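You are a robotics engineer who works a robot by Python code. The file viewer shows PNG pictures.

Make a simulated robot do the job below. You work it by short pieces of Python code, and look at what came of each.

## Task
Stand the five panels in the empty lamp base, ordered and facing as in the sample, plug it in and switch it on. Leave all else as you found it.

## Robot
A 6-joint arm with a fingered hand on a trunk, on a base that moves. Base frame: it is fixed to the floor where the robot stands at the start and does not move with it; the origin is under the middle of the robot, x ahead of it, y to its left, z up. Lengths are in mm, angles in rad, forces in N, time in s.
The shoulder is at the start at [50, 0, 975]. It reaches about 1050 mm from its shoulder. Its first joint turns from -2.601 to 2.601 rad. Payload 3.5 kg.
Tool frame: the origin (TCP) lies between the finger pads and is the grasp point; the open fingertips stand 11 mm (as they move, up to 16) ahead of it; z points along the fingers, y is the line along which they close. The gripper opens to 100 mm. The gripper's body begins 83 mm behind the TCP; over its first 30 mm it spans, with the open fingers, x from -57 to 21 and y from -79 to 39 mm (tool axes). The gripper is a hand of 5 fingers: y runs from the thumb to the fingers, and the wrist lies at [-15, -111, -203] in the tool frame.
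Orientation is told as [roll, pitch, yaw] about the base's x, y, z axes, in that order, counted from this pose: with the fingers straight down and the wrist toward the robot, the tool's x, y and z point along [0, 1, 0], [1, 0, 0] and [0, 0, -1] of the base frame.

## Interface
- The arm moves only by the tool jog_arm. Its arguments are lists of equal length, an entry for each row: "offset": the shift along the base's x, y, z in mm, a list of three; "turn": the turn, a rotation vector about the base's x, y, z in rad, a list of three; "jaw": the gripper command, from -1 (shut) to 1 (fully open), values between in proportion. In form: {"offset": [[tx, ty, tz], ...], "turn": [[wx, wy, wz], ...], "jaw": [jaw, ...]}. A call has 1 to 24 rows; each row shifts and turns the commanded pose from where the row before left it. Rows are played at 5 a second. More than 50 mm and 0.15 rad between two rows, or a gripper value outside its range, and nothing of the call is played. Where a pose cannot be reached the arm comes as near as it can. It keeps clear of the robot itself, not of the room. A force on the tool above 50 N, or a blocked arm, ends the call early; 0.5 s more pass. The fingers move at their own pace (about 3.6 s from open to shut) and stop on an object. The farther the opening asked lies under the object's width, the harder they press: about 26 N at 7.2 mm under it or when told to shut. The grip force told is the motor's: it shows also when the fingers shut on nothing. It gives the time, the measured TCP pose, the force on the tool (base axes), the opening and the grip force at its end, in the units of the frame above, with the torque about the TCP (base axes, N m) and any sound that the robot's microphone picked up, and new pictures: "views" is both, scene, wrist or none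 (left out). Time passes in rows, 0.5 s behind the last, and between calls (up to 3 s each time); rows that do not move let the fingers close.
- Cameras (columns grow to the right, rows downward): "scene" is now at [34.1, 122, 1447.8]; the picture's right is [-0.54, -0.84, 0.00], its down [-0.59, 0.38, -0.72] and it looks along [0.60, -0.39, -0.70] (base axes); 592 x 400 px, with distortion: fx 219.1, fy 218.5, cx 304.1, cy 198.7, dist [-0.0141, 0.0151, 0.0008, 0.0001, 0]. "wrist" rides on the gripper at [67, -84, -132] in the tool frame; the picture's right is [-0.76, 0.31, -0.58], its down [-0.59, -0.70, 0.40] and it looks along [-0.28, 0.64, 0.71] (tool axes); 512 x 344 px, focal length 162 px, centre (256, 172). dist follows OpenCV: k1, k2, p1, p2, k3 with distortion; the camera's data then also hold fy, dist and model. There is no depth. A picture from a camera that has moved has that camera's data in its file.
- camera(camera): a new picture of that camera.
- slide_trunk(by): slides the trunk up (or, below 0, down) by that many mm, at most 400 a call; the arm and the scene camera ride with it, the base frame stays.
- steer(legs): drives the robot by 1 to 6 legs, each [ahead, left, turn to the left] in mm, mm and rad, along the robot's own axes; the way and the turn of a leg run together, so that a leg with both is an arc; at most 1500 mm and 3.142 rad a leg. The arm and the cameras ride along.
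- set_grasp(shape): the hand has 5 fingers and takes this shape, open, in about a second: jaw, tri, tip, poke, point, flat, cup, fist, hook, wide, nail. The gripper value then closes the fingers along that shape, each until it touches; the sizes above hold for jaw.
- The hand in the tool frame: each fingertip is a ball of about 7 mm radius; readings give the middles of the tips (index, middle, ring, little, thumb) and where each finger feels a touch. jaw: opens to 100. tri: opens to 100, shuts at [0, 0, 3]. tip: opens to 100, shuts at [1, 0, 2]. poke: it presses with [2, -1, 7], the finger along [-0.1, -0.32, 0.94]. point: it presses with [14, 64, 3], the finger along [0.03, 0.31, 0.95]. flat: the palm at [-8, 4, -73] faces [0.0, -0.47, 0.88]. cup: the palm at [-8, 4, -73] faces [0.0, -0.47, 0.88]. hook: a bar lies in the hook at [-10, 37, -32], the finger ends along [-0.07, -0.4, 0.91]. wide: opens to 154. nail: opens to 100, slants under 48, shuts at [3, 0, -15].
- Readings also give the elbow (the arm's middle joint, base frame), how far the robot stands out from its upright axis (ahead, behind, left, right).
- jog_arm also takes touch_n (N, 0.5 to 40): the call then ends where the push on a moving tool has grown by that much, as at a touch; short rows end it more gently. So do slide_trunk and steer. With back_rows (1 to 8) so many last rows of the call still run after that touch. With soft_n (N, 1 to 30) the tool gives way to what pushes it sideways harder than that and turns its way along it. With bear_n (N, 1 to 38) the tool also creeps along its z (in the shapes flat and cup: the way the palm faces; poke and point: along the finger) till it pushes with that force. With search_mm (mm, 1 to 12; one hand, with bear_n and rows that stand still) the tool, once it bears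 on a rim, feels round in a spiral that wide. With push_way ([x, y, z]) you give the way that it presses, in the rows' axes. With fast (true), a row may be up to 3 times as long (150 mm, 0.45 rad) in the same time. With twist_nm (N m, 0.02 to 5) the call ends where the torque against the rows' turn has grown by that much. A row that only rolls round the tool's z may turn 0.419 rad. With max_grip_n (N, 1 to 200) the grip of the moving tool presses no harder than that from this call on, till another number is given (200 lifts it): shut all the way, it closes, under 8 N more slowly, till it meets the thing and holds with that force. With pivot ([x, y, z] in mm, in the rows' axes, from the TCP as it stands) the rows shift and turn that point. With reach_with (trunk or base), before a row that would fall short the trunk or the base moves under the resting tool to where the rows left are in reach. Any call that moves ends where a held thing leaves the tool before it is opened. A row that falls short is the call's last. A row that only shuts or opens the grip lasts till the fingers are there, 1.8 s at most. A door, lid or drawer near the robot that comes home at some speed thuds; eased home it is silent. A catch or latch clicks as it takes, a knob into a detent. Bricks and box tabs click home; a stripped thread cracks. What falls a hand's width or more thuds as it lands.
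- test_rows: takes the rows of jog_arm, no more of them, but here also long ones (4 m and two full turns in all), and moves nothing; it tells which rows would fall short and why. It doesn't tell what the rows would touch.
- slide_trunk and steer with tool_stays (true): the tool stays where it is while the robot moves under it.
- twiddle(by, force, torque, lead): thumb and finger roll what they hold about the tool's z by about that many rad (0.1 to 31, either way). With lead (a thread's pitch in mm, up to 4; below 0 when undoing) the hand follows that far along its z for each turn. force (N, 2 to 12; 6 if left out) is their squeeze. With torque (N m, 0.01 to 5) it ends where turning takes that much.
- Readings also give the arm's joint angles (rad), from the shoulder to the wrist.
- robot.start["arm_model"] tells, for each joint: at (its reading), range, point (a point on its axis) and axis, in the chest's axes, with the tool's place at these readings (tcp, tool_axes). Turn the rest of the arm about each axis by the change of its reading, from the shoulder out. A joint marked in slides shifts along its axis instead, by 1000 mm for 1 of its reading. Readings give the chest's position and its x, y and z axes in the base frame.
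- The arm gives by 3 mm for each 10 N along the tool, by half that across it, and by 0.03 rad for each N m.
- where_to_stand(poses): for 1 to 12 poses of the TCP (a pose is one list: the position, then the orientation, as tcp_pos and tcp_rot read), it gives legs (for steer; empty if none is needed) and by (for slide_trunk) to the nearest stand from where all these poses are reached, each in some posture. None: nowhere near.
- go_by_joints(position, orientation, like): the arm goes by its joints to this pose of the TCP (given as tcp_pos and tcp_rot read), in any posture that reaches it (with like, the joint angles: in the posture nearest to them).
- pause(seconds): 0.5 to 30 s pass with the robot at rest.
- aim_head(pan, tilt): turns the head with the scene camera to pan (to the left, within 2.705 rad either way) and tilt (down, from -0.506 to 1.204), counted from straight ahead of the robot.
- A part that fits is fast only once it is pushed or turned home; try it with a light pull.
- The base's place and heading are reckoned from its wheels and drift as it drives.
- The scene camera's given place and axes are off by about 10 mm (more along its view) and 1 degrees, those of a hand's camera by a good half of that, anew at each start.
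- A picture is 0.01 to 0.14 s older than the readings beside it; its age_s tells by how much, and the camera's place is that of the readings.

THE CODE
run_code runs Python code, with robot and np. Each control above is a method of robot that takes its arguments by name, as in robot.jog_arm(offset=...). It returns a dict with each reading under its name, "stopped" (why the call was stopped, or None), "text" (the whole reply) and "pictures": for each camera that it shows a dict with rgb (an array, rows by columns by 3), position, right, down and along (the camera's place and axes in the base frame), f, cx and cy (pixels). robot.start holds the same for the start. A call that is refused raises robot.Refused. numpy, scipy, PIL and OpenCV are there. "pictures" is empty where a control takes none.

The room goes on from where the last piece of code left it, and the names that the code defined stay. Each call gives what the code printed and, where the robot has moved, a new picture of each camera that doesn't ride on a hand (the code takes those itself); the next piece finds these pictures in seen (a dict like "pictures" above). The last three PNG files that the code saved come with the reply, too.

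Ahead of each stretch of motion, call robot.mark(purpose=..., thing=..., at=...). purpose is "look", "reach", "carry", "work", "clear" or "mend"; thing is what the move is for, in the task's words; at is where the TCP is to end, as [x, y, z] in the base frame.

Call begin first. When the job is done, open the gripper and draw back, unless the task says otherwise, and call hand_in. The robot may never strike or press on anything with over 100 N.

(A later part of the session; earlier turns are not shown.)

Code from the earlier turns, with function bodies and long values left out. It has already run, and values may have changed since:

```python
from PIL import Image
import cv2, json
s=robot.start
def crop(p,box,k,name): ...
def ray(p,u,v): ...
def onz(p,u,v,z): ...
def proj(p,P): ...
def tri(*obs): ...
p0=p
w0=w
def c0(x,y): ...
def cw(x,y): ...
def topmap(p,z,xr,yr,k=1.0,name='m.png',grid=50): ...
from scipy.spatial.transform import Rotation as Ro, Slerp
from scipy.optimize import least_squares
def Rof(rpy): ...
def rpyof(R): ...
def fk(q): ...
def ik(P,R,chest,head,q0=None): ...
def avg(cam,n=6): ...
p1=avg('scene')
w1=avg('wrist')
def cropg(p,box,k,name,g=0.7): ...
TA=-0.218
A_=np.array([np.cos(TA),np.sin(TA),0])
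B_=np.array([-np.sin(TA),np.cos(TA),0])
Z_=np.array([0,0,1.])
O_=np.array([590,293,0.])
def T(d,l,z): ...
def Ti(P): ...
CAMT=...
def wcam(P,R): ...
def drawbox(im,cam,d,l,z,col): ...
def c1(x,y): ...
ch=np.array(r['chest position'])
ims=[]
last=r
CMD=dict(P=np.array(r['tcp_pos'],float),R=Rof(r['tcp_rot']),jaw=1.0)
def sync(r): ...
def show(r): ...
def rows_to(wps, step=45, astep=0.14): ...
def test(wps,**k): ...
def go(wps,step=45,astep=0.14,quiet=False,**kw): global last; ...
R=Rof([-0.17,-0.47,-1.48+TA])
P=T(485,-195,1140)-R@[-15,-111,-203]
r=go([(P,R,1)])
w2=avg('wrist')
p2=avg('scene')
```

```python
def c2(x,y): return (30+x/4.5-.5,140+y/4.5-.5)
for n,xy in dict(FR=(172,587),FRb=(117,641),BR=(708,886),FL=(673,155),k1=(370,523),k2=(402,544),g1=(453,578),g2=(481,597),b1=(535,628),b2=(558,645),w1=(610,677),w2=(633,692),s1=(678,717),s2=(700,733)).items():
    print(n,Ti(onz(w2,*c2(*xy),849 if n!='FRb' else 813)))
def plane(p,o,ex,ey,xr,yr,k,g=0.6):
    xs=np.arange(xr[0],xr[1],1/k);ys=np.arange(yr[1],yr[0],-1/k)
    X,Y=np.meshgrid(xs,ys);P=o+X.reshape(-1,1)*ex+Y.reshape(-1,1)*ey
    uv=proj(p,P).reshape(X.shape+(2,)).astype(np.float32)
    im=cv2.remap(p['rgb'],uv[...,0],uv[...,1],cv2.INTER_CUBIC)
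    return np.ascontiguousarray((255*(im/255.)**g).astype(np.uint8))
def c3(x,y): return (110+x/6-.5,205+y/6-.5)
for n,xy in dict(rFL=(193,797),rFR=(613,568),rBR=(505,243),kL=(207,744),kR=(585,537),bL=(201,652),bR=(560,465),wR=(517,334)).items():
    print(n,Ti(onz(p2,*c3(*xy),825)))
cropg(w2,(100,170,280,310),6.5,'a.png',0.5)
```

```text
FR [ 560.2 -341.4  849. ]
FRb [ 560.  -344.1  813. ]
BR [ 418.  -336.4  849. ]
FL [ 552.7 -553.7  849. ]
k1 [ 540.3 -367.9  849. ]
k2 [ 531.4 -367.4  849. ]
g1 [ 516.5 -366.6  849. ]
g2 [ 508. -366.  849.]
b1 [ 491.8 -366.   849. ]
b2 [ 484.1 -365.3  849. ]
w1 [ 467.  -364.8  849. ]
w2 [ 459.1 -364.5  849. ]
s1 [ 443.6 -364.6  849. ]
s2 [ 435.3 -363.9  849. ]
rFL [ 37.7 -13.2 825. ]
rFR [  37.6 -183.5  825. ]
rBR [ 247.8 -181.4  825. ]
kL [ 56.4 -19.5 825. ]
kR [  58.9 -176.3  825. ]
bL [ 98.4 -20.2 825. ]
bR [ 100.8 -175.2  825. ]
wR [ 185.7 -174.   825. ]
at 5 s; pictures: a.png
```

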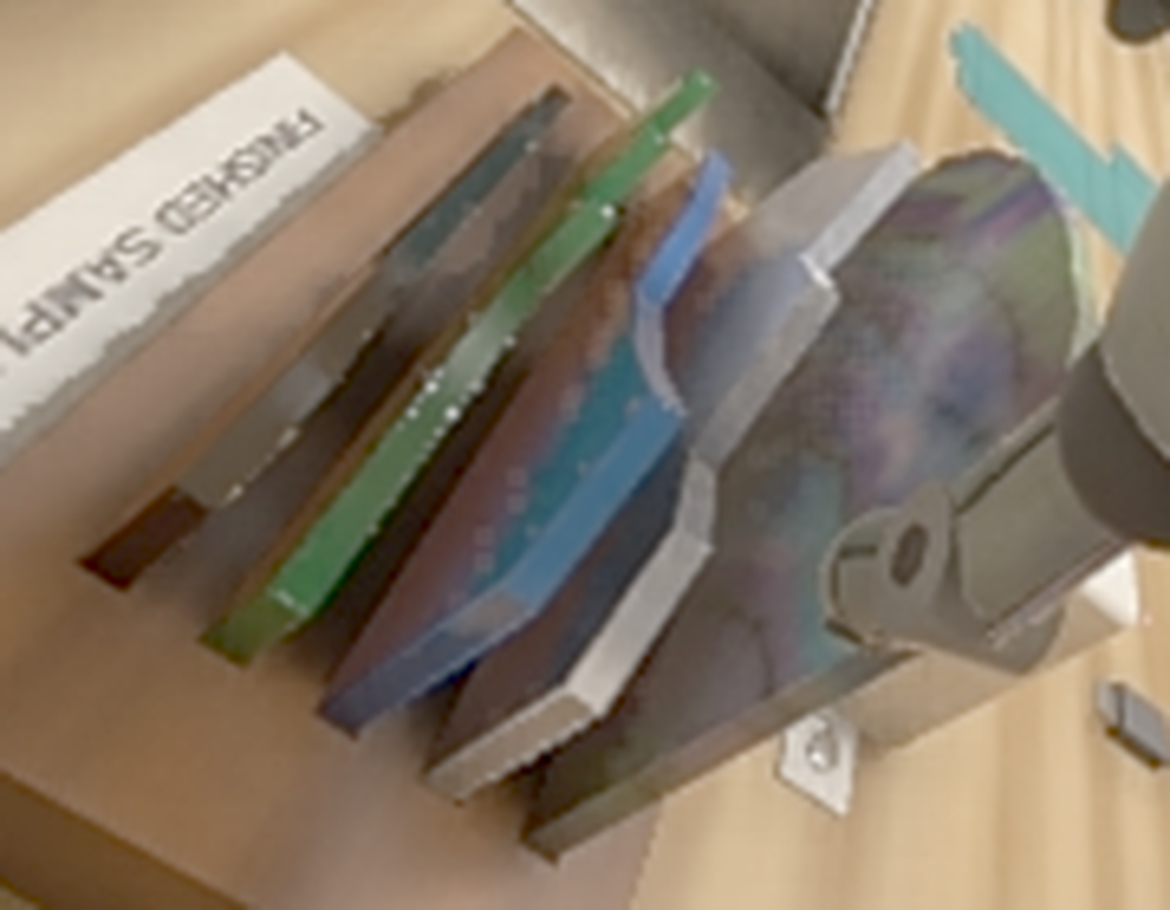

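```python
rowsI=[]
ex=onz(w2,*c2(172,587),849)-onz(w2,*c2(673,155),849);ex/=np.linalg.norm(ex)
sm=[plane(w2,onz(w2,*c2(*xy),849),ex,Z_,(-170,20),(-15,150),1.6,0.5) for xy in [(370,523),(453,578),(535,628),(610,677),(678,717)]]
rk=[plane(p2,T(d,-175.5,825),-B_+0.015*A_,Z_,(-170,20),(-15,150),1.6,0.6) for d in (58.9,143,100.8,185.7,228)]
Image.fromarray(np.vstack([np.hstack(sm),np.hstack(rk)])).save('a.png')
# sky: sample from behind (two head views) and rack
o0=onz(p0,235+258/14-.5,115+535/14-.5,849);o1=onz(p1,*c1(126,532),849);print(Ti(o0),Ti(o1))
a=[plane(p0,o0,-B_,Z_,(-20,180),(-15,150),2.5,0.7),plane(p1,o1,-B_,Z_,(-20,180),(-15,150),2.5,0.7),plane(p2,T(226,-20,825),-B_+0.015*A_,Z_,(-20,180),(-15,150),2.5,0.6)]
Image.fromarray(np.hstack(a)).save('b.png')
# end heights of black panel in sample
def c2b(x,y): return (100+x/6.5-.5,170+y/6.5-.5)
def height(p,foot,uv):
    o,d=ray(p,*uv);t=((foot-o)[:2]@d[:2])/(d[:2]@d[:2]);return (o+d*t)[2]-foot[2]
for n,f,t in [('black',(102,577),(190,497)),('green',(222,652),(287,602)),('blue',(338,724),(510,598)),('white',(443,787),(582,703))]:
    F=onz(w2,*c2b(*f),849);print(n,'near end h',height(w2,F,c2b(*t)))
F=onz(w2,*c2b(102,577),849)-ex*153;print('black far end h',height(w2,F,c2b(562,91)))
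```

```text
[ 468.2 -372.1  849. ] [ 459.7 -360.8  849. ]
black near end h 29.269105510552436
green near end h 20.73400872968375
blue near end h 51.84356839761165
white near end h 41.13177044012127
black far end h 18.571513504663358
at 5 s; pictures: a.png, b.png
```

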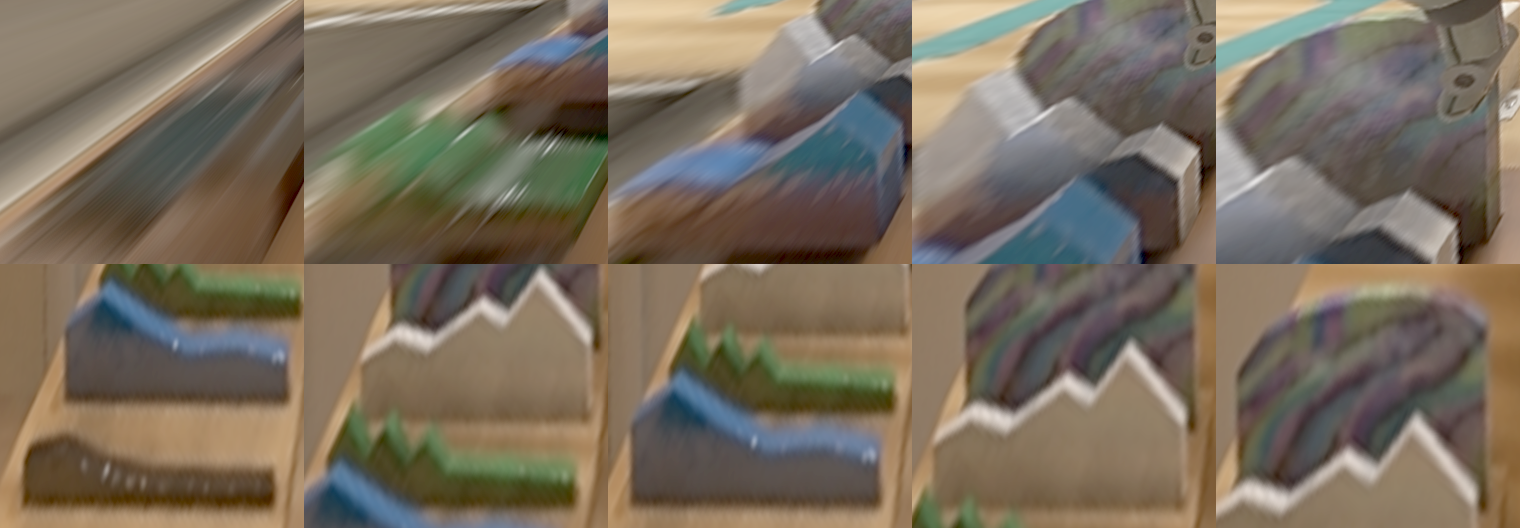

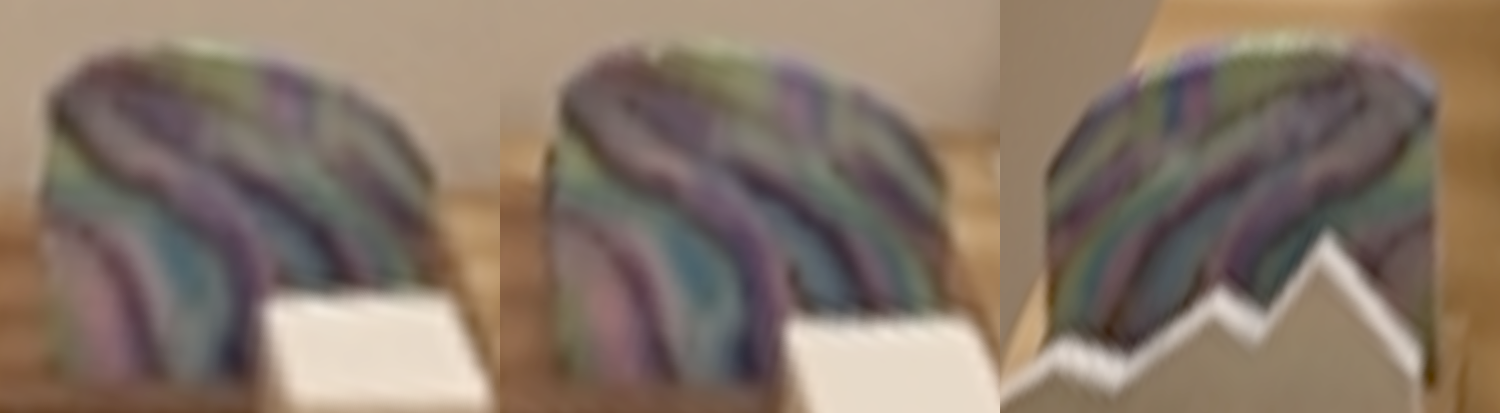

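```python
P=T(250,-320,1030);R=Rof([0,0,-1.15+TA])
print(ik(P,R,ch,-0.21))
robot.mark(purpose='reach',thing='black panel',at=T(63,-80,845).round().tolist())
r=robot.set_grasp(shape='tri');print(r['fingertips'],r['finger_gap'])
def J(mm): return mm/50-1
r=go([(P,R,J(30))],step=22)
print(r['fingertips'])
w3=avg('wrist');p3=avg('scene')
crop(w3,(0,0,512,344),2,'w.png')
u,v=proj(p3,P+[0,0,50])[0].astype(int)
cropg(p3,(u-45,v-45,u+45,v+45),10,'a.png',0.55)
```

```text
[-0.335  2.043 -0.     0.086 -0.688 -1.899  1.215]
[[8.1, 55.1, 0.2], [-9.1, 57.3, 4.5], [-24.5, -15.9, -37.1], [-36.4, -11.3, -40.3], [0.0, -58.5, 3.3]] 100.0
{'stopped': None, 'time_s': 9.1, 'tcp_pos': [763.7, -73.5, 1031.6], 'tcp_rot': [0.001, -0.005, -1.363], 'wrist_force': [0.4, -1.1, 0.1], 'wrist_torque': [-0.01, -0.02, 0.01], 'finger_gap': 31.2, 'finger_force': 0.1, 'joint angles': [-0.335, 2.049, 0.0, 0.084, -0.689, -1.897, 1.211], "joints allow a turn about the tool's z of": [0.175, -2.094]}
table [ 248.9 -320.3 1031.6]
[[8.7, 22.2, 3.9], [-9.0, 21.9, 2.7], [-23.1, -17.1, -41.0], [-33.1, -16.3, -49.1], [-0.2, -23.4, 1.2]]
at 9 s; pictures: scene, w.png, a.png
```

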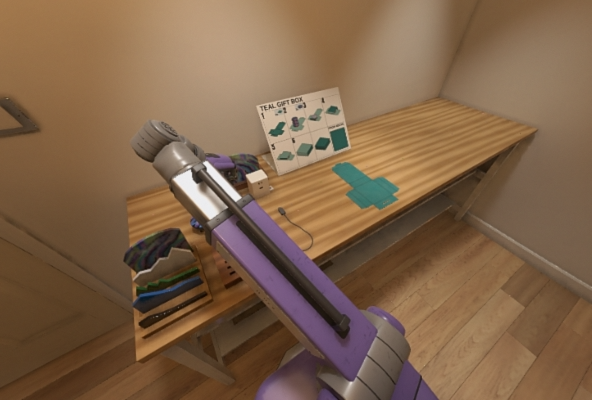

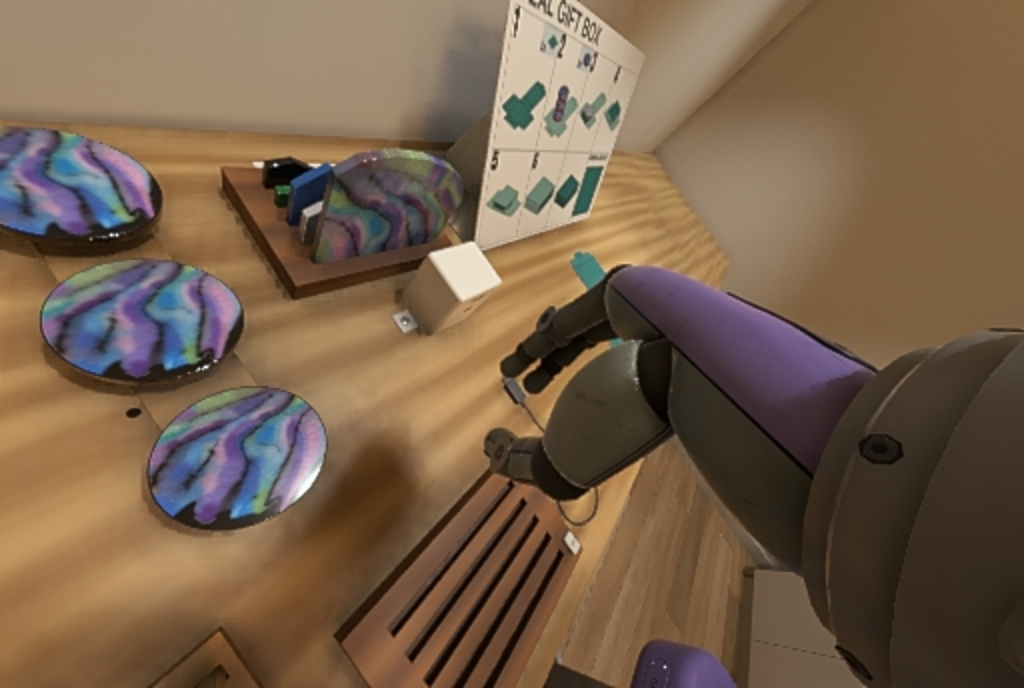

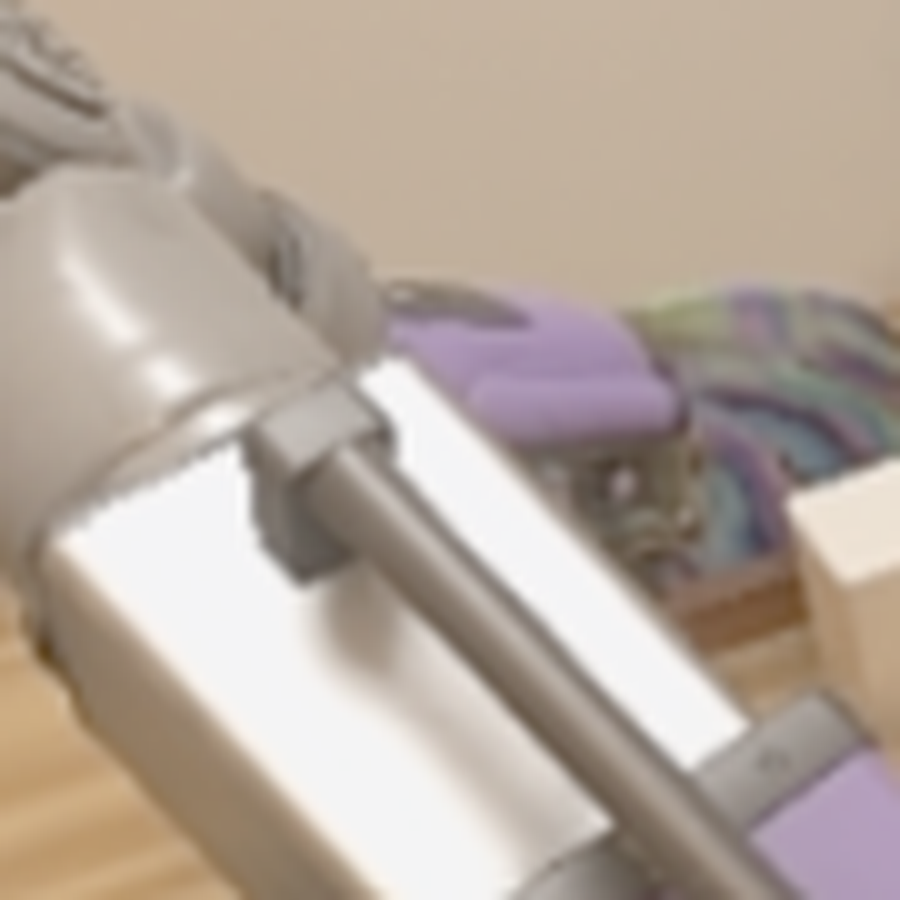

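```python
cropg(w3,(230,120,350,260),8,'a.png',0.45)
cropg(w3,(160,225,310,344),8,'b.png',0.7)
cropg(w3,(100,65,270,175),7,'c.png',0.6)
r3=r
ct=dict(CAMT,f=162.1,cx=256.,cy=172.)
print((proj(ct,r['fingertips'])+.5-[230,120])*8)
print({k:v for k,v in w3.items() if k!='rgb'});print(wcam(np.array(r['tcp_pos']),Rof(r['tcp_rot'])))
```

```text
[[200.953 511.215]
 [298.362 580.122]
 [561.541 817.111]
 [690.736 845.205]
 [149.99  832.188]]
{'position': array([ 810.6,   23.3, 1162.8]), 'right': array([-0.68 , -0.452,  0.577]), 'down': array([-0.718,  0.567, -0.404]), 'along': array([-0.144, -0.689, -0.71 ]), 'f': 162.1, 'cx': 256.0, 'cy': 172.0, 'age_s': 0.026}
{'position': array([ 810.419,   24.983, 1163.581]), 'right': array([-0.678, -0.456,  0.577]), 'down': array([-0.722,  0.561, -0.405]), 'along': array([-0.139, -0.691, -0.709]), 'f': 162.1, 'cx': 256.0, 'cy': 172.0}
at 9 s; pictures: a.png, b.png, c.png
```

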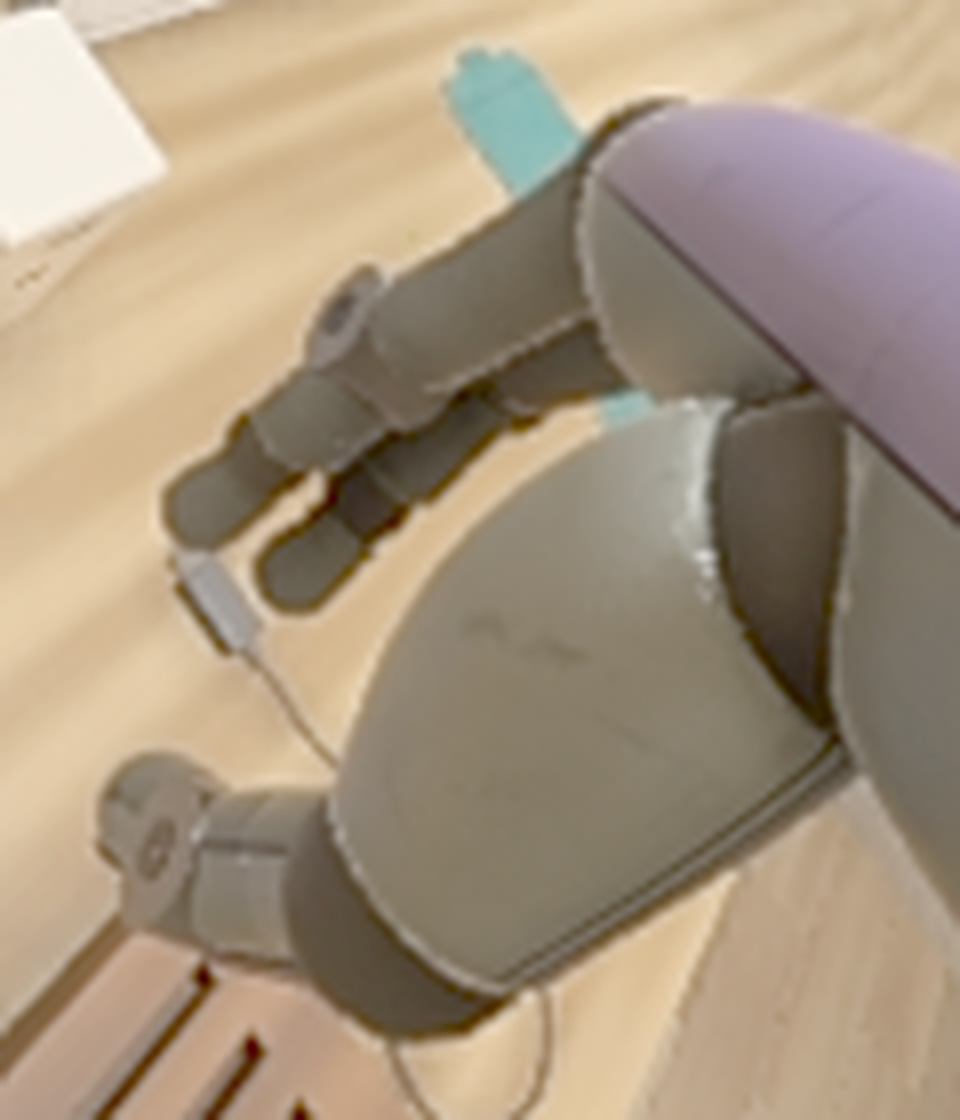

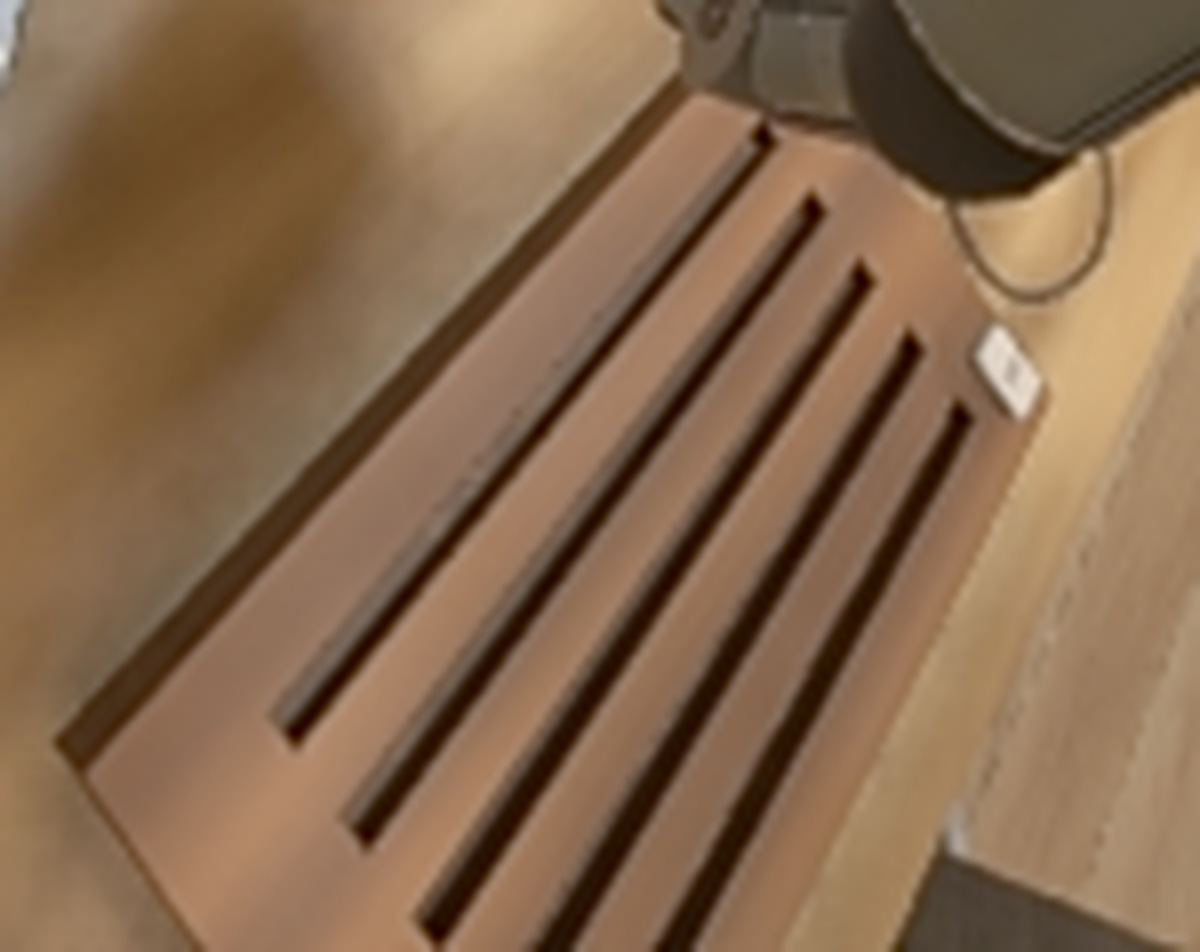

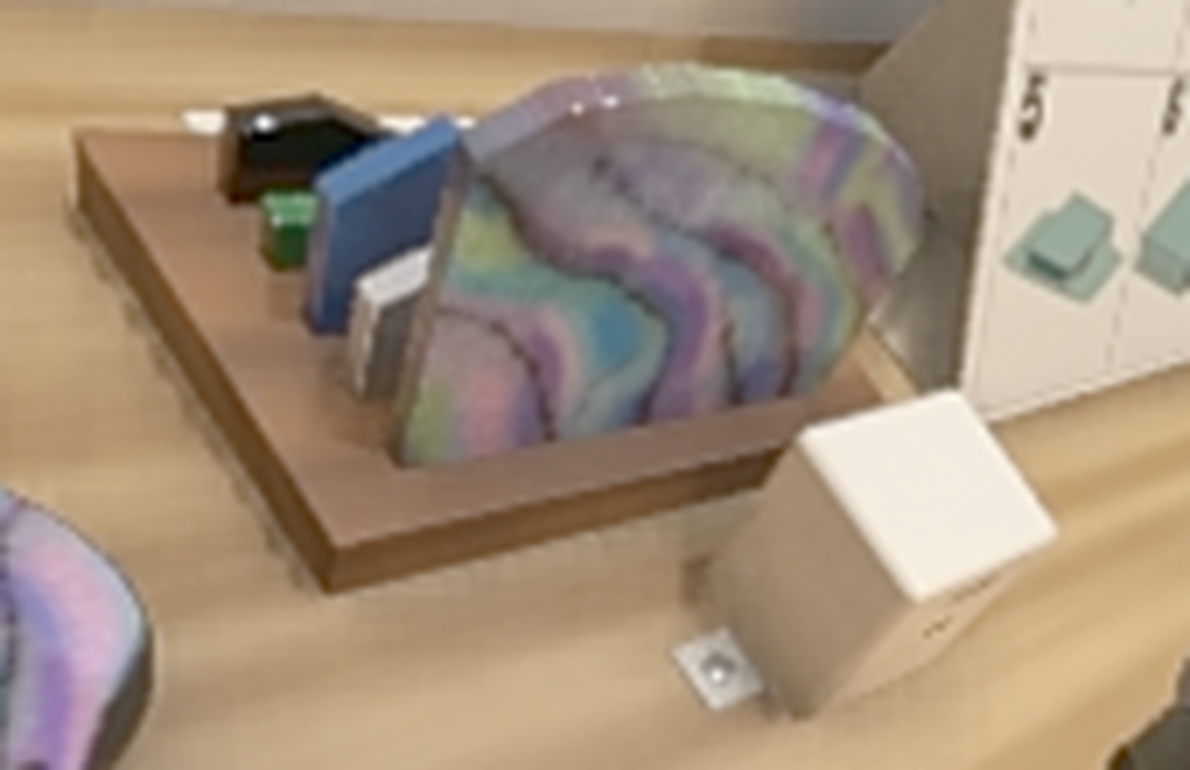

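```python
cropg(w1,(280,220,430,344),8,'a.png',0.7)
cropg(w2,(200,245,340,344),8,'b.png',0.7)
a=Image.fromarray(w1['rgb']).crop((40,265,220,344)).resize((1080,474),Image.LANCZOS)
b=Image.fromarray(w3['rgb']).crop((40,285,220,344)).resize((1080,354),Image.LANCZOS)
Image.fromarray((255*(np.vstack([a,b])/255.)**0.6).astype(np.uint8)).save('c.png')
```

```text
at 9 s; pictures: a.png, b.png, c.png
```

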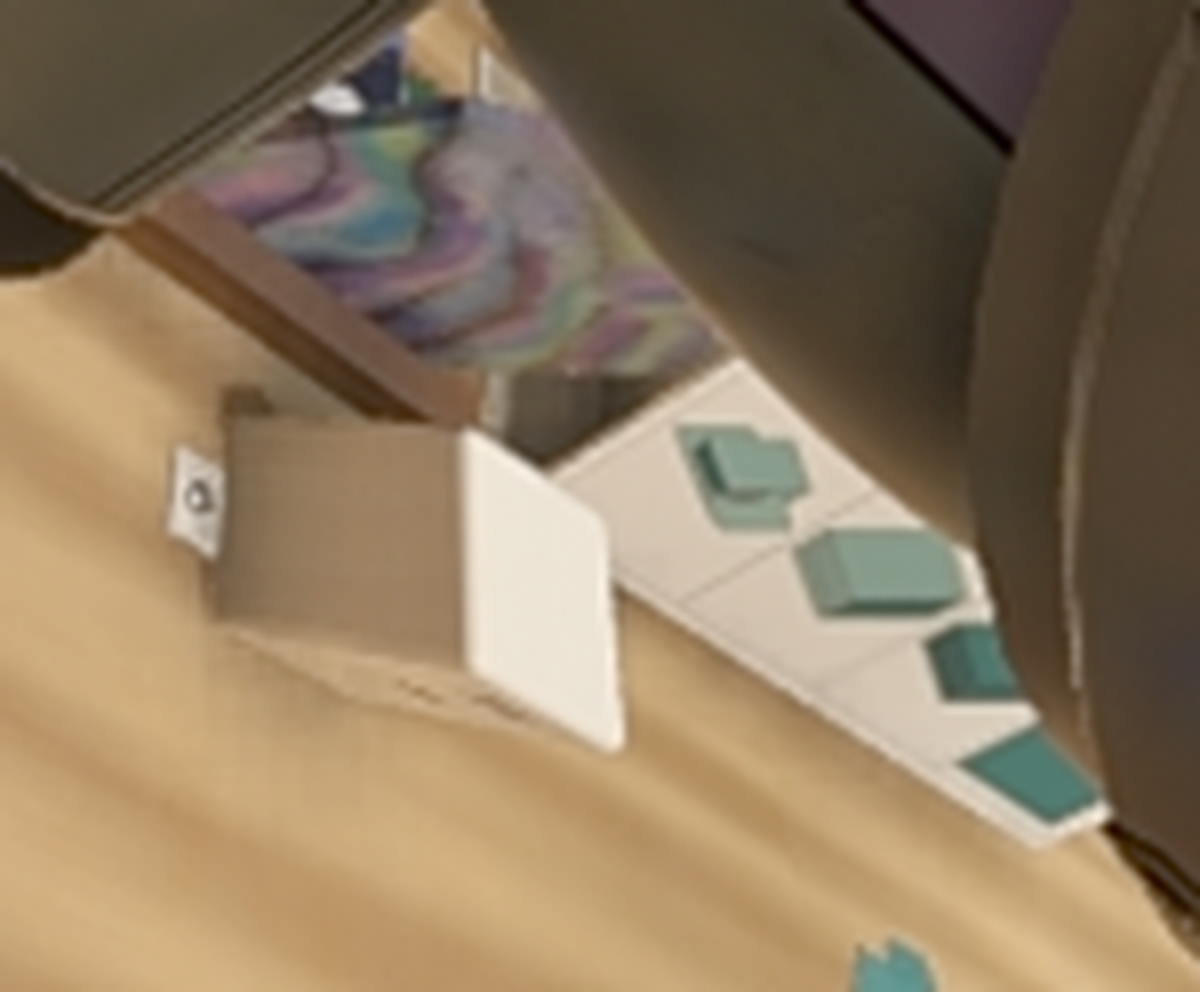

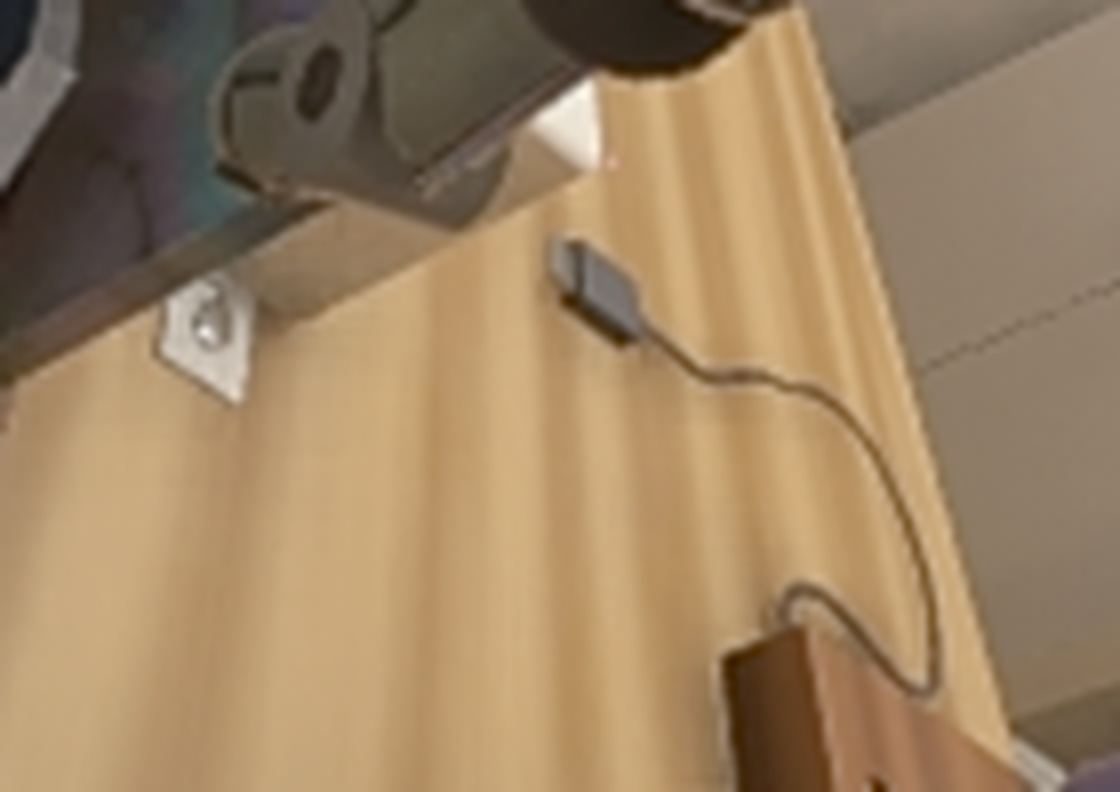

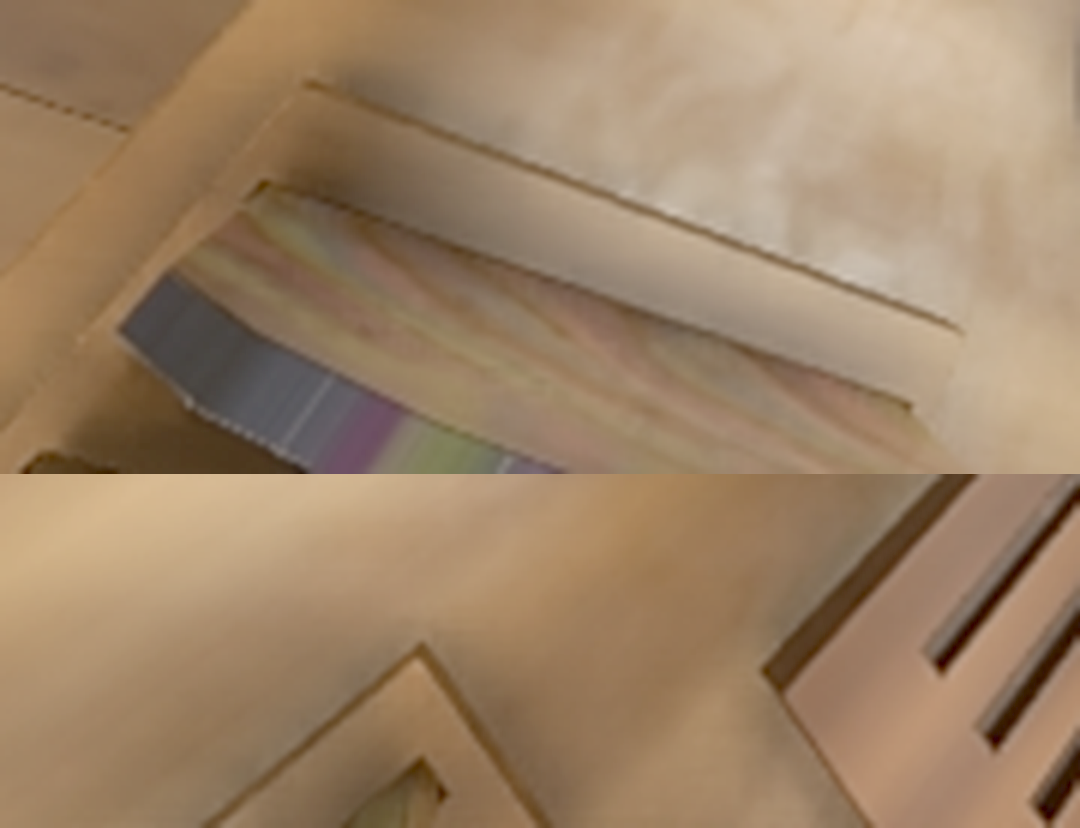

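```python
def cc(x0,y0,k): return lambda x,y:(x0+x/k-.5,y0+y/k-.5)
a1=cc(280,220,8);b2=cc(200,245,8);s3=cc(100,65,7);f3=cc(230,120,8);b3=cc(160,225,8);k1=cc(40,265,6);k3=cc(40,285-79,6)
V=dict(w1=w1,w2=w2,w3=w3,p2=p2)
OB={
'sFR':[('w2',c2(172,587)),('w3',s3(77,133)),('p2',c1(72,472))],
'sFRb':[('w2',c2(117,641)),('w3',s3(77,203))],
'sBR':[('w2',c2(708,886)),('w3',s3(335,548)),('p2',c1(108,548))],
'sBRb':[('w3',s3(332,592)),('p2',c1(115,577))],
'lab':[('w2',c2(163,396)),('w3',s3(183,113))],
'tab1':[('w1',a1(177,443)),('w2',b2(158,350)),('w3',s3(672,653))],
'tab2':[('w1',a1(167,530)),('w2',b2(240,406)),('w3',s3(714,711))],
'soBL':[('w1',a1(464,427)),('w3',s3(799,436)),('p2',c1(228,473))],
'soBR':[('w1',a1(606,519)),('w3',s3(953,389)),('p2',c1(309,446))],
'soFR':[('w1',a1(624,755)),('w3',s3(1059,530)),('p2',c1(338,487))],
'soFL':[('w1',a1(468,670)),('w3',s3(918,604)),('w2',b2(600,172)),('p2',c1(252,520))],
'rBR':[('w1',k1(963,334)),('w3',k3(418,657)),('p2',c3(505,243))],
'rsl':[('w1',k1(913,403)),('w3',k3(423,757))],
'bBR':[('w2',b2(806,625)),('p2',c1(350,719))],
'bBL':[('w3',b3(83,770)),('p2',c3(604,270))],
'plugtail':[('w2',b2(642,326)),('w3',f3(243,650)),('p2',c1(421,672))],
'cardBR':[('w1',a1(1038,848)),('w3',cw(589,217)),('p2',c1(757,342))],
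}
def corr(p,d):
    q=dict(p);Rc=np.array([p['right'],p['down'],p['along']]).T
    U,_,Vt=np.linalg.svd(Rc);Rc=U@Vt
    q['position']=p['position']+Rc@d[:3];Rn=Rc@Ro.from_rotvec(d[3:6]).as_matrix()
    q['right'],q['down'],q['along']=Rn.T;return q
TIPS=[(r3['fingertips'][0],f3(205,510)),(r3['fingertips'][1],f3(296,575)),(r3['fingertips'][4],f3(154,810))]
def bundle(OB,V):
    names=list(OB);X0=np.array([tri(*[(V[v],*uv) for v,uv in OB[n]])[0] for n in names]);vn=list(V)
    def f(x):
        dw,dp=x[:6],x[6:12];dv=x[12:12+6*len(vn)].reshape(-1,6);X=x[12+6*len(vn):].reshape(-1,3)
        C={v:corr(V[v],(dw if v[0]=='w' else dp)+dv[i]) for i,v in enumerate(vn)}
        e=[(proj(C[v],X[i])[0]-uv)/0.3 for i,n in enumerate(names) for v,uv in OB[n]]
        e+=[(proj(corr(ct,dw),t)[0]-uv)/1.5 for t,uv in TIPS]
        return np.r_[np.ravel(e),dw/[4,4,4,.007,.007,.007],dp/[7,7,12,.012,.012,.012],(dv/[.4,.4,.4,.0015,.0015,.0015]).ravel()]
    o=least_squares(f,np.r_[np.zeros(12+6*len(vn)),X0.ravel()],loss='soft_l1',x_scale='jac')
    sd=np.sqrt(np.diag(np.linalg.inv(o.jac.T@o.jac)))
    print('dw',o.x[:6],sd[:6],'\ndp',o.x[6:12],sd[6:12],'rms',np.sqrt(np.mean(o.fun**2)))
    return o.x[:6],o.x[6:12],dict(zip(names,o.x[12+6*len(vn):].reshape(-1,3)))
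DW,DP,PT=bundle(OB,V)
for n in PT: print(n,Ti(PT[n]),tri(*[(corr(V[v],DW if v[0]=='w' else DP),*uv) for v,uv in OB[n]])[1])
```

```text
dw [-0.376  0.411 -6.57  -0.     0.001  0.004] [1.177 1.016 1.97  0.004 0.004 0.004] 
dp [-3.86  -0.377  9.559  0.004 -0.018  0.004] [5.    4.519 4.041 0.005 0.006 0.005] rms 0.904833225040596
sFR [ 562.7 -329.7  865.5] [0.3, 1.1, 1.0]
sFRb [ 562.4 -328.6  841.8] [0.2, 0.2]
sBR [ 431.1 -323.8  867. ] [1.5, 3.0, 3.9]
sBRb [ 428.8 -323.5  847.6] [0.1, 0.1]
lab [ 596.1 -370.3  838. ] [0.2, 0.2]
tab1 [ 380.9 -403.1  839.3] [0.1, 0.3, 0.3]
tab2 [ 356.7 -402.6  839.7] [0.8, 0.1, 0.9]
soBL [ 397.2 -423.8  926.9] [1.4, 0.8, 2.1]
soBR [ 397.5 -490.7  928.8] [1.4, 1.8, 0.8]
soFR [ 340.3 -490.2  929.4] [0.9, 1.7, 1.6]
soFL [ 339.5 -426.3  925.3] [0.9, 1.2, 2.5, 3.1]
rBR [ 233.8 -175.7  857. ] [0.3, 0.4, 0.3]
rsl [ 218.9 -169.5  859.1] [0.1, 0.1]
bBR [ 178.1 -415.5  866.7] [0.1, 0.1]
bBL [ 178.1 -216.3  870.1] [0.4, 0.4]
plugtail [ 208.5 -482.7  845.6] [1.0, 1.4, 0.9]
cardBR [ 426.  -986.7  846.7] [1.0, 1.2, 0.2]
at 9 s; pictures: none, as the robot has not moved
```

```python
def fixw(p):
    p['cx']=255.5;p['cy']=171.5;return p
for q in (w0,w1,w2,w3,ct): fixw(q)
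DW,DP,PT=bundle(OB,V)
for n in PT: print(n,Ti(PT[n]),tri(*[(corr(V[v],DW if v[0]=='w' else DP),*uv) for v,uv in OB[n]])[1])
cT=corr(ct,DW)
def onx(p,uv,x):
    o,d=ray(p,*uv);return (o+d*(x-o[0])/d[0]).round(1)
for n,uv,xs in [('itip',(205,510),(8.7,)),('iDIP',(268,462),(9,11)),('iPIP',(385,365),(10,13)),('tIP',(178,868),(-2,2,5)),('tMCP',(385,915),(0,4,8)),('ttip',(154,810),(0,))]:
    print(n,[onx(cT,f3(*uv),x) for x in xs])
P2=corr(p2,DP);W3=corr(w3,DW);W1=corr(w1,DW)
for n,xy in dict(rFL=(193,797),rFR=(613,568),rBR=(505,243),kL=(207,744),kR=(585,537),bL=(201,652),bR=(560,465),gR=(537,396),wR=(517,334)).items():
    print(n,Ti(onz(P2,*c3(*xy),855)))
print('w1 rack',[Ti(onz(W1,*k1(*xy),857)) for xy in [(303,85),(963,334),(263,178),(913,403)]])
print('slots',[Ti(onz(W3,*b3(*xy),868)) for xy in [(268,716),(295,750),(340,818),(368,852),(412,917),(777,138),(827,208),(875,280),(924,349),(973,417),(1052,398),(1010,372)]])
```

```text
dw [-0.811 -0.164 -5.934 -0.001  0.001  0.005] [1.172 1.019 1.968 0.004 0.004 0.004] 
dp [-3.273 -0.009  9.605  0.004 -0.017  0.005] [4.937 4.547 4.014 0.005 0.006 0.005] rms 0.8848543258300016
sFR [ 562.7 -330.5  865. ] [0.3, 1.1, 1.0]
sFRb [ 562.5 -329.4  841.2] [0.1, 0.1]
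sBR [ 430.9 -324.4  866.6] [1.5, 3.0, 3.9]
sBRb [ 428.6 -324.1  847.1] [0.2, 0.2]
lab [ 596.2 -371.2  837.4] [0.2, 0.2]
tab1 [ 380.4 -403.7  839. ] [0.1, 0.2, 0.3]
tab2 [ 356.2 -403.1  839.4] [0.6, 0.2, 0.7]
soBL [ 396.7 -424.4  926.6] [1.3, 0.8, 2.1]
soBR [ 396.8 -491.3  928.4] [1.2, 1.6, 0.7]
soFR [ 339.8 -490.9  928.8] [0.6, 1.5, 1.6]
soFL [ 339.  -426.6  925.1] [0.6, 1.4, 2.4, 3.0]
rBR [ 233.9 -176.   856.3] [0.3, 0.4, 0.3]
rsl [ 219.  -169.8  858.2] [0.1, 0.1]
bBR [ 177.4 -415.8  866.4] [0.1, 0.1]
bBL [ 178.2 -216.6  869.4] [0.4, 0.4]
plugtail [ 207.7 -482.9  845.4] [0.9, 1.3, 0.9]
cardBR [ 423.9 -986.4  846.5] [0.4, 0.6, 0.2]
itip [array([ 8.7, 20.3,  2.1])]
iDIP [array([  9. ,  22. , -12.4]), array([ 11. ,  18.2, -16.5])]
iPIP [array([ 10. ,  25.6, -36.1]), array([ 13. ,  19.7, -41.2])]
tIP [array([ -2. , -30.9,  -5.6]), array([  2. , -34.2, -13. ]), array([  5. , -36.7, -18.5])]
tMCP [array([  0. , -43.3, -47.6]), array([  4. , -46.1, -52.8]), array([  8. , -48.8, -57.9])]
ttip [array([  0. , -23. ,   1.5])]
rFL [ 33.4 -17.1 855. ]
rFR [  33.7 -179.4  855. ]
rBR [ 235.1 -175.3  855. ]
kL [ 51.3 -22.8 855. ]
kR [  54.  -172.3  855. ]
bL [ 91.5 -23.  855. ]
bR [  94.1 -170.8  855. ]
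gR [ 135.4 -169.6  855. ]
wR [ 175.4 -168.8  855. ]
w1 rack [array([232.8, -12.2, 857. ]), array([ 233.7, -175.7,  857. ]), array([218., -18., 857.]), array([ 219. , -170.2,  857. ])]
slots [array([ 159.6, -240.2,  868. ]), array([ 151.7, -240.6,  868. ]), array([ 137.3, -240.4,  868. ]), array([ 129.2, -240.9,  868. ]), array([ 115.3, -240.8,  868. ]), array([ 154.7, -392. ,  868. ]), array([ 132.2, -392.4,  868. ]), array([ 109.8, -391.9,  868. ]), array([  87.7, -392.2,  868. ]), array([  65.8, -392.7,  868. ]), array([  47.5, -416.3,  868. ]), array([  62.6, -409.9,  868. ])]
at 9 s; pictures: none, as the robot has not moved
```

```python
def Ry(yaw,pit=0,rol=0): return Rof([rol,pit,yaw+TA])
ch=np.array(last['chest position']);print(Ti(ch),last['trunk travel left (down, up)'],last['stands out'])
sh=np.array([0,415,-235.])
poses=[((56,-70,870),0),((56,-70,960),0),((50,-200,970),1.57),((66,-341,930),3.14),((66,-341,882),3.14),((66,-341,950),3.14),((100,-200,980),1.57),((136,-80,890),0),((88,-301,900),0),((96,-65,900),0),((80,-200,990),1.57),((110,-346,970),3.14),((110,-346,913),3.14),((150,-200,1000),1.57),((176,-130,930),0),((150,-250,1040),1.57),((132,-281,990),3.14),((132,-281,943),3.14),((180,-200,1030),1.57),((215,-105,970),0),((215,-105,1010),0),((154,-326,1020),0),((154,-326,982),0)]
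q=None
for pp,y in poses:
    q=ik(T(*(pp+sh)),Ry(y),ch,-0.21,q);print(pp,y,q)
P=CMD['P'];R=CMD['R'];off=[];tur=[]
for pp,y in poses[:9]:
    P1=T(*(pp+sh));R1=Ry(y);off.append((P1-P).tolist());tur.append(Ro.from_matrix(R1@R.T).as_rotvec().tolist());P,R=P1,R1
print(robot.test_rows(offset=off,turn=tur,jaw=[J(30)]*len(off))['text'])
```

```text
[-332.8 -392.8  974.2] [-470.0, 240.0] [621.0, 339.0, 310.0, 310.0]
(56, -70, 870) 0 [-1.257  1.391 -0.     0.291 -0.65  -1.245  1.433]
(56, -70, 960) 0 [-1.257  1.508  0.     0.28  -0.63  -1.339  1.361]
(50, -200, 970) 1.57 [-0.952  1.509  0.     0.129  0.422 -1.    -0.748]
(66, -341, 930) 3.14 [-0.8    1.455 -0.     0.192  0.478 -1.898 -2.279]
(66, -341, 882) 3.14 [-0.8    1.385 -0.     0.199  0.468 -1.835 -2.312]
(66, -341, 950) 3.14 [-0.8    1.485  0.     0.19   0.483 -1.924 -2.264]
(100, -200, 980) 1.57 [-0.887  1.528  0.     0.158  0.45  -1.044 -0.807]
(136, -80, 890) 0 [-1.155  1.42  -0.     0.306 -0.632 -1.209  1.329]
(88, -301, 900) 0 [-1.077  1.38  -0.     0.087 -0.629 -1.131  1.287]
(96, -65, 900) 0 [-1.21   1.433 -0.     0.304 -0.637 -1.251  1.368]
(80, -200, 990) 1.57 [-0.912  1.543  0.     0.145  0.434 -1.047 -0.773]
(110, -346, 970) 3.14 [-0.75   1.517 -0.     0.216  0.467 -1.976 -2.297]
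(110, -346, 913) 3.14 [-0.75   1.435 -0.     0.221  0.453 -1.903 -2.336]
(150, -200, 1000) 1.57 [-0.829  1.559 -0.     0.19   0.469 -1.098 -0.85 ]
(176, -130, 930) 0 [-1.08   1.467  0.     0.274 -0.608 -1.203  1.234]
(150, -250, 1040) 1.57 [-0.776  1.622  0.     0.154  0.478 -1.178 -0.87 ]
(132, -281, 990) 3.14 [-0.792  1.547 -0.     0.276  0.491 -1.983 -2.24 ]
(132, -281, 943) 3.14 [-0.792  1.485  0.     0.279  0.479 -1.929 -2.272]
(180, -200, 1030) 1.57 [-0.797  1.603  0.     0.211  0.473 -1.152 -0.86 ]
(215, -105, 970) 0 [-1.051  1.523  0.     0.311 -0.59  -1.233  1.176]
(215, -105, 1010) 0 [-1.051  1.574  0.     0.31  -0.581 -1.275  1.146]
(154, -326, 1020) 0 [-0.954  1.593 -0.     0.091 -0.549 -1.239  1.049]
(154, -326, 982) 0 [-0.954  1.526 -0.     0.091 -0.563 -1.183  1.087]
every row is in reach
fingertips at the last pose, as now bent (base frame): [[723.0, 389.0, 661.0], [720.0, 372.0, 662.0], [678.0, 366.0, 706.0], [677.0, 356.0, 714.0], [678.0, 390.0, 663.0]]
at 9 s; pictures: scene
```

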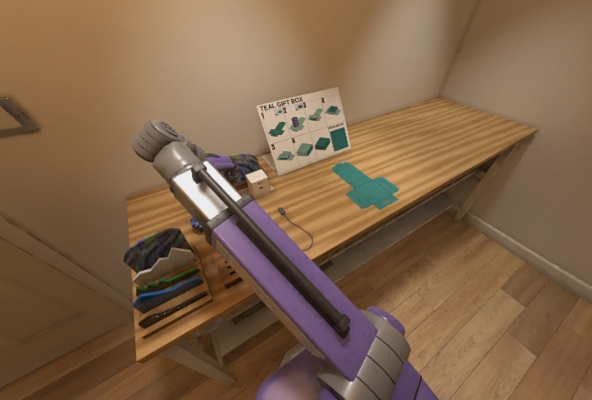

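```python
robot.mark(purpose='reach',thing='black panel',at=T(56,-70,870).round().tolist())
r=robot.slide_trunk(by=235,tool_stays=True);show(r)
if not r['stopped']:
    r=robot.steer(legs=[[-4,-418,0]],tool_stays=True);print(r['text'])
last=r;sync(r);print(Ti(r['chest position']),Ti(r['tcp_pos']))
def wpic(n=6): return fixw(avg('wrist',n))
w4=wpic();crop(w4,(0,0,512,344),2,'w.png')
```

```text
{'stopped': None, 'time_s': 13.1, 'tcp_pos': [763.9, -73.3, 1029.3], 'tcp_rot': [-0.001, -0.003, -1.365], 'wrist_force': [-0.4, 0.4, -0.1], 'wrist_torque': [0.01, 0.01, -0.06], 'finger_gap': 31.2, 'finger_force': 0.0, 'joint angles': [-0.335, 1.614, 0.0, 0.023, -0.646, -1.557, 1.482]}
time_s: 21.8
tcp_pos: [760.5, -77.5, 1030.6]
tcp_rot: [-0.002, -0.003, -1.369]
wrist_force: [-0.2, -1.0, -0.2]
wrist_torque: [0.0, 0.03, -0.01]
finger_gap: 31.2
finger_force: 0.0
shape: tri
fingertips: [[8.7, 22.2, 3.9], [-9.0, 21.9, 2.7], [-23.1, -17.1, -41.0], [-33.1, -16.3, -49.1], [-0.2, -23.4, 1.2]]
joint angles: [-0.883, 1.602, 0.0, 0.272, -0.6, -1.871, 1.936]
elbow: [644.6, -33.9, 1231.1]
trunk travel left (down, up): [-706.0, 4.0]
robot x, y, heading: [80.3, -425.8, -0.215]
stands out: [625.0, 338.0, 647.0, 310.0]
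chest position: [84.9, -427.4, 1210.6]
chest axes: [[0.9774, -0.2113, -0.0005], [0.2113, 0.9774, -0.0017], [0.0009, 0.0016, 1.0]]
head pan, tilt: [-0.569, 0.773]
[-337.3 -812.6 1210.6] [ 246.6 -324.9 1030.6]
at 22 s; pictures: scene, w.png
```

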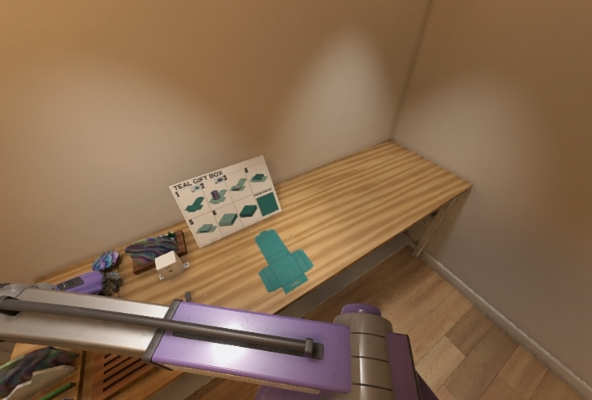

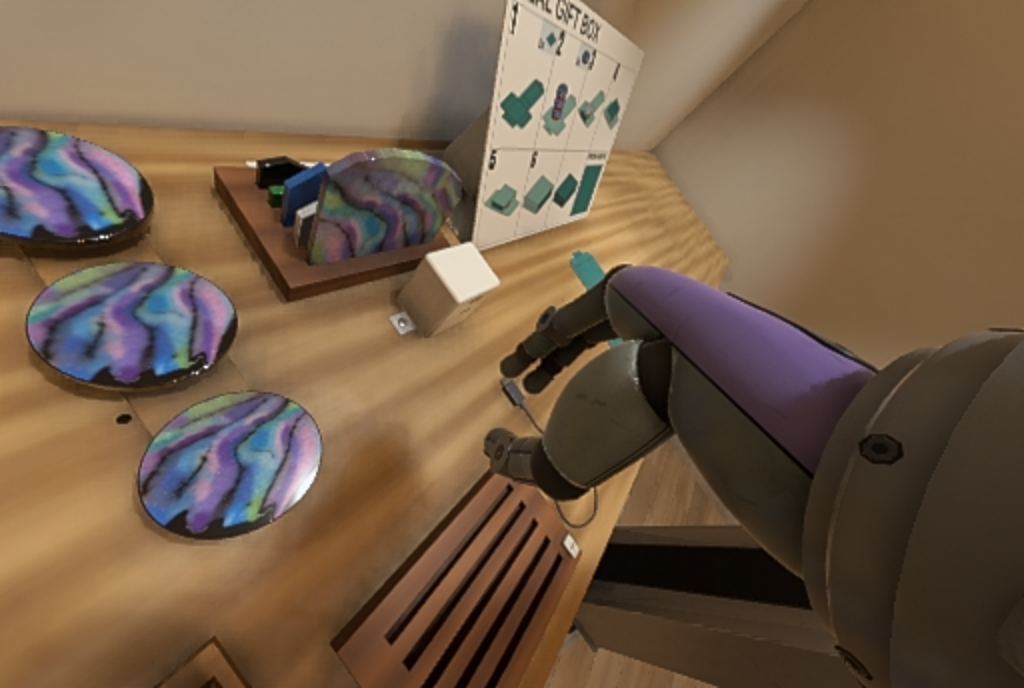

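```python
r4=last
robot.mark(purpose='look',thing='panels and lamp base',at=last['tcp_pos'])
r=robot.aim_head(pan=0.85,tilt=0.95)
robot.mark(purpose='reach',thing='black panel',at=T(56,-70,870).round().tolist())
r5=go([(T(135,-235,985),Ry(-0.55),J(22))],step=30)
w5=wpic();crop(w5,(0,0,512,344),2,'a.png')
r6=go([(T(48,-72,930),Ry(0),J(22))],step=35)
w6=wpic();crop(w6,(0,0,512,344),2,'b.png');print(r6['fingertips'])
```

```text
{'stopped': None, 'time_s': 25.4, 'tcp_pos': [670.6, 33.9, 986.1], 'tcp_rot': [0.002, -0.006, -0.765], 'wrist_force': [-0.6, 0.3, 0.5], 'wrist_torque': [-0.02, -0.01, 0.0], 'finger_gap': 20.7, 'finger_force': 0.1, 'joint angles': [-1.093, 1.539, 0.0, 0.218, -0.651, -1.588, 1.651], "joints allow a turn about the tool's z of": [0.698, -3.84]}
table [ 134.7 -235.5  986.1]
{'stopped': None, 'time_s': 27.6, 'tcp_pos': [622.2, 213.9, 930.3], 'tcp_rot': [-0.001, -0.001, -0.215], 'wrist_force': [0.0, -0.6, 0.3], 'wrist_torque': [0.01, -0.01, -0.02], 'finger_gap': 22.3, 'finger_force': 0.2, 'joint angles': [-1.264, 1.471, 0.0, 0.284, -0.635, -1.307, 1.386], "joints allow a turn about the tool's z of": [0.349, -2.443]}
table [ 48.5 -70.3 930.3]
[[8.6, 18.1, 4.3], [-8.7, 17.3, 4.1], [-23.1, -17.1, -41.0], [-32.6, -15.5, -48.9], [-0.3, -18.9, 3.0]]
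at 28 s; pictures: scene, a.png, b.png
```

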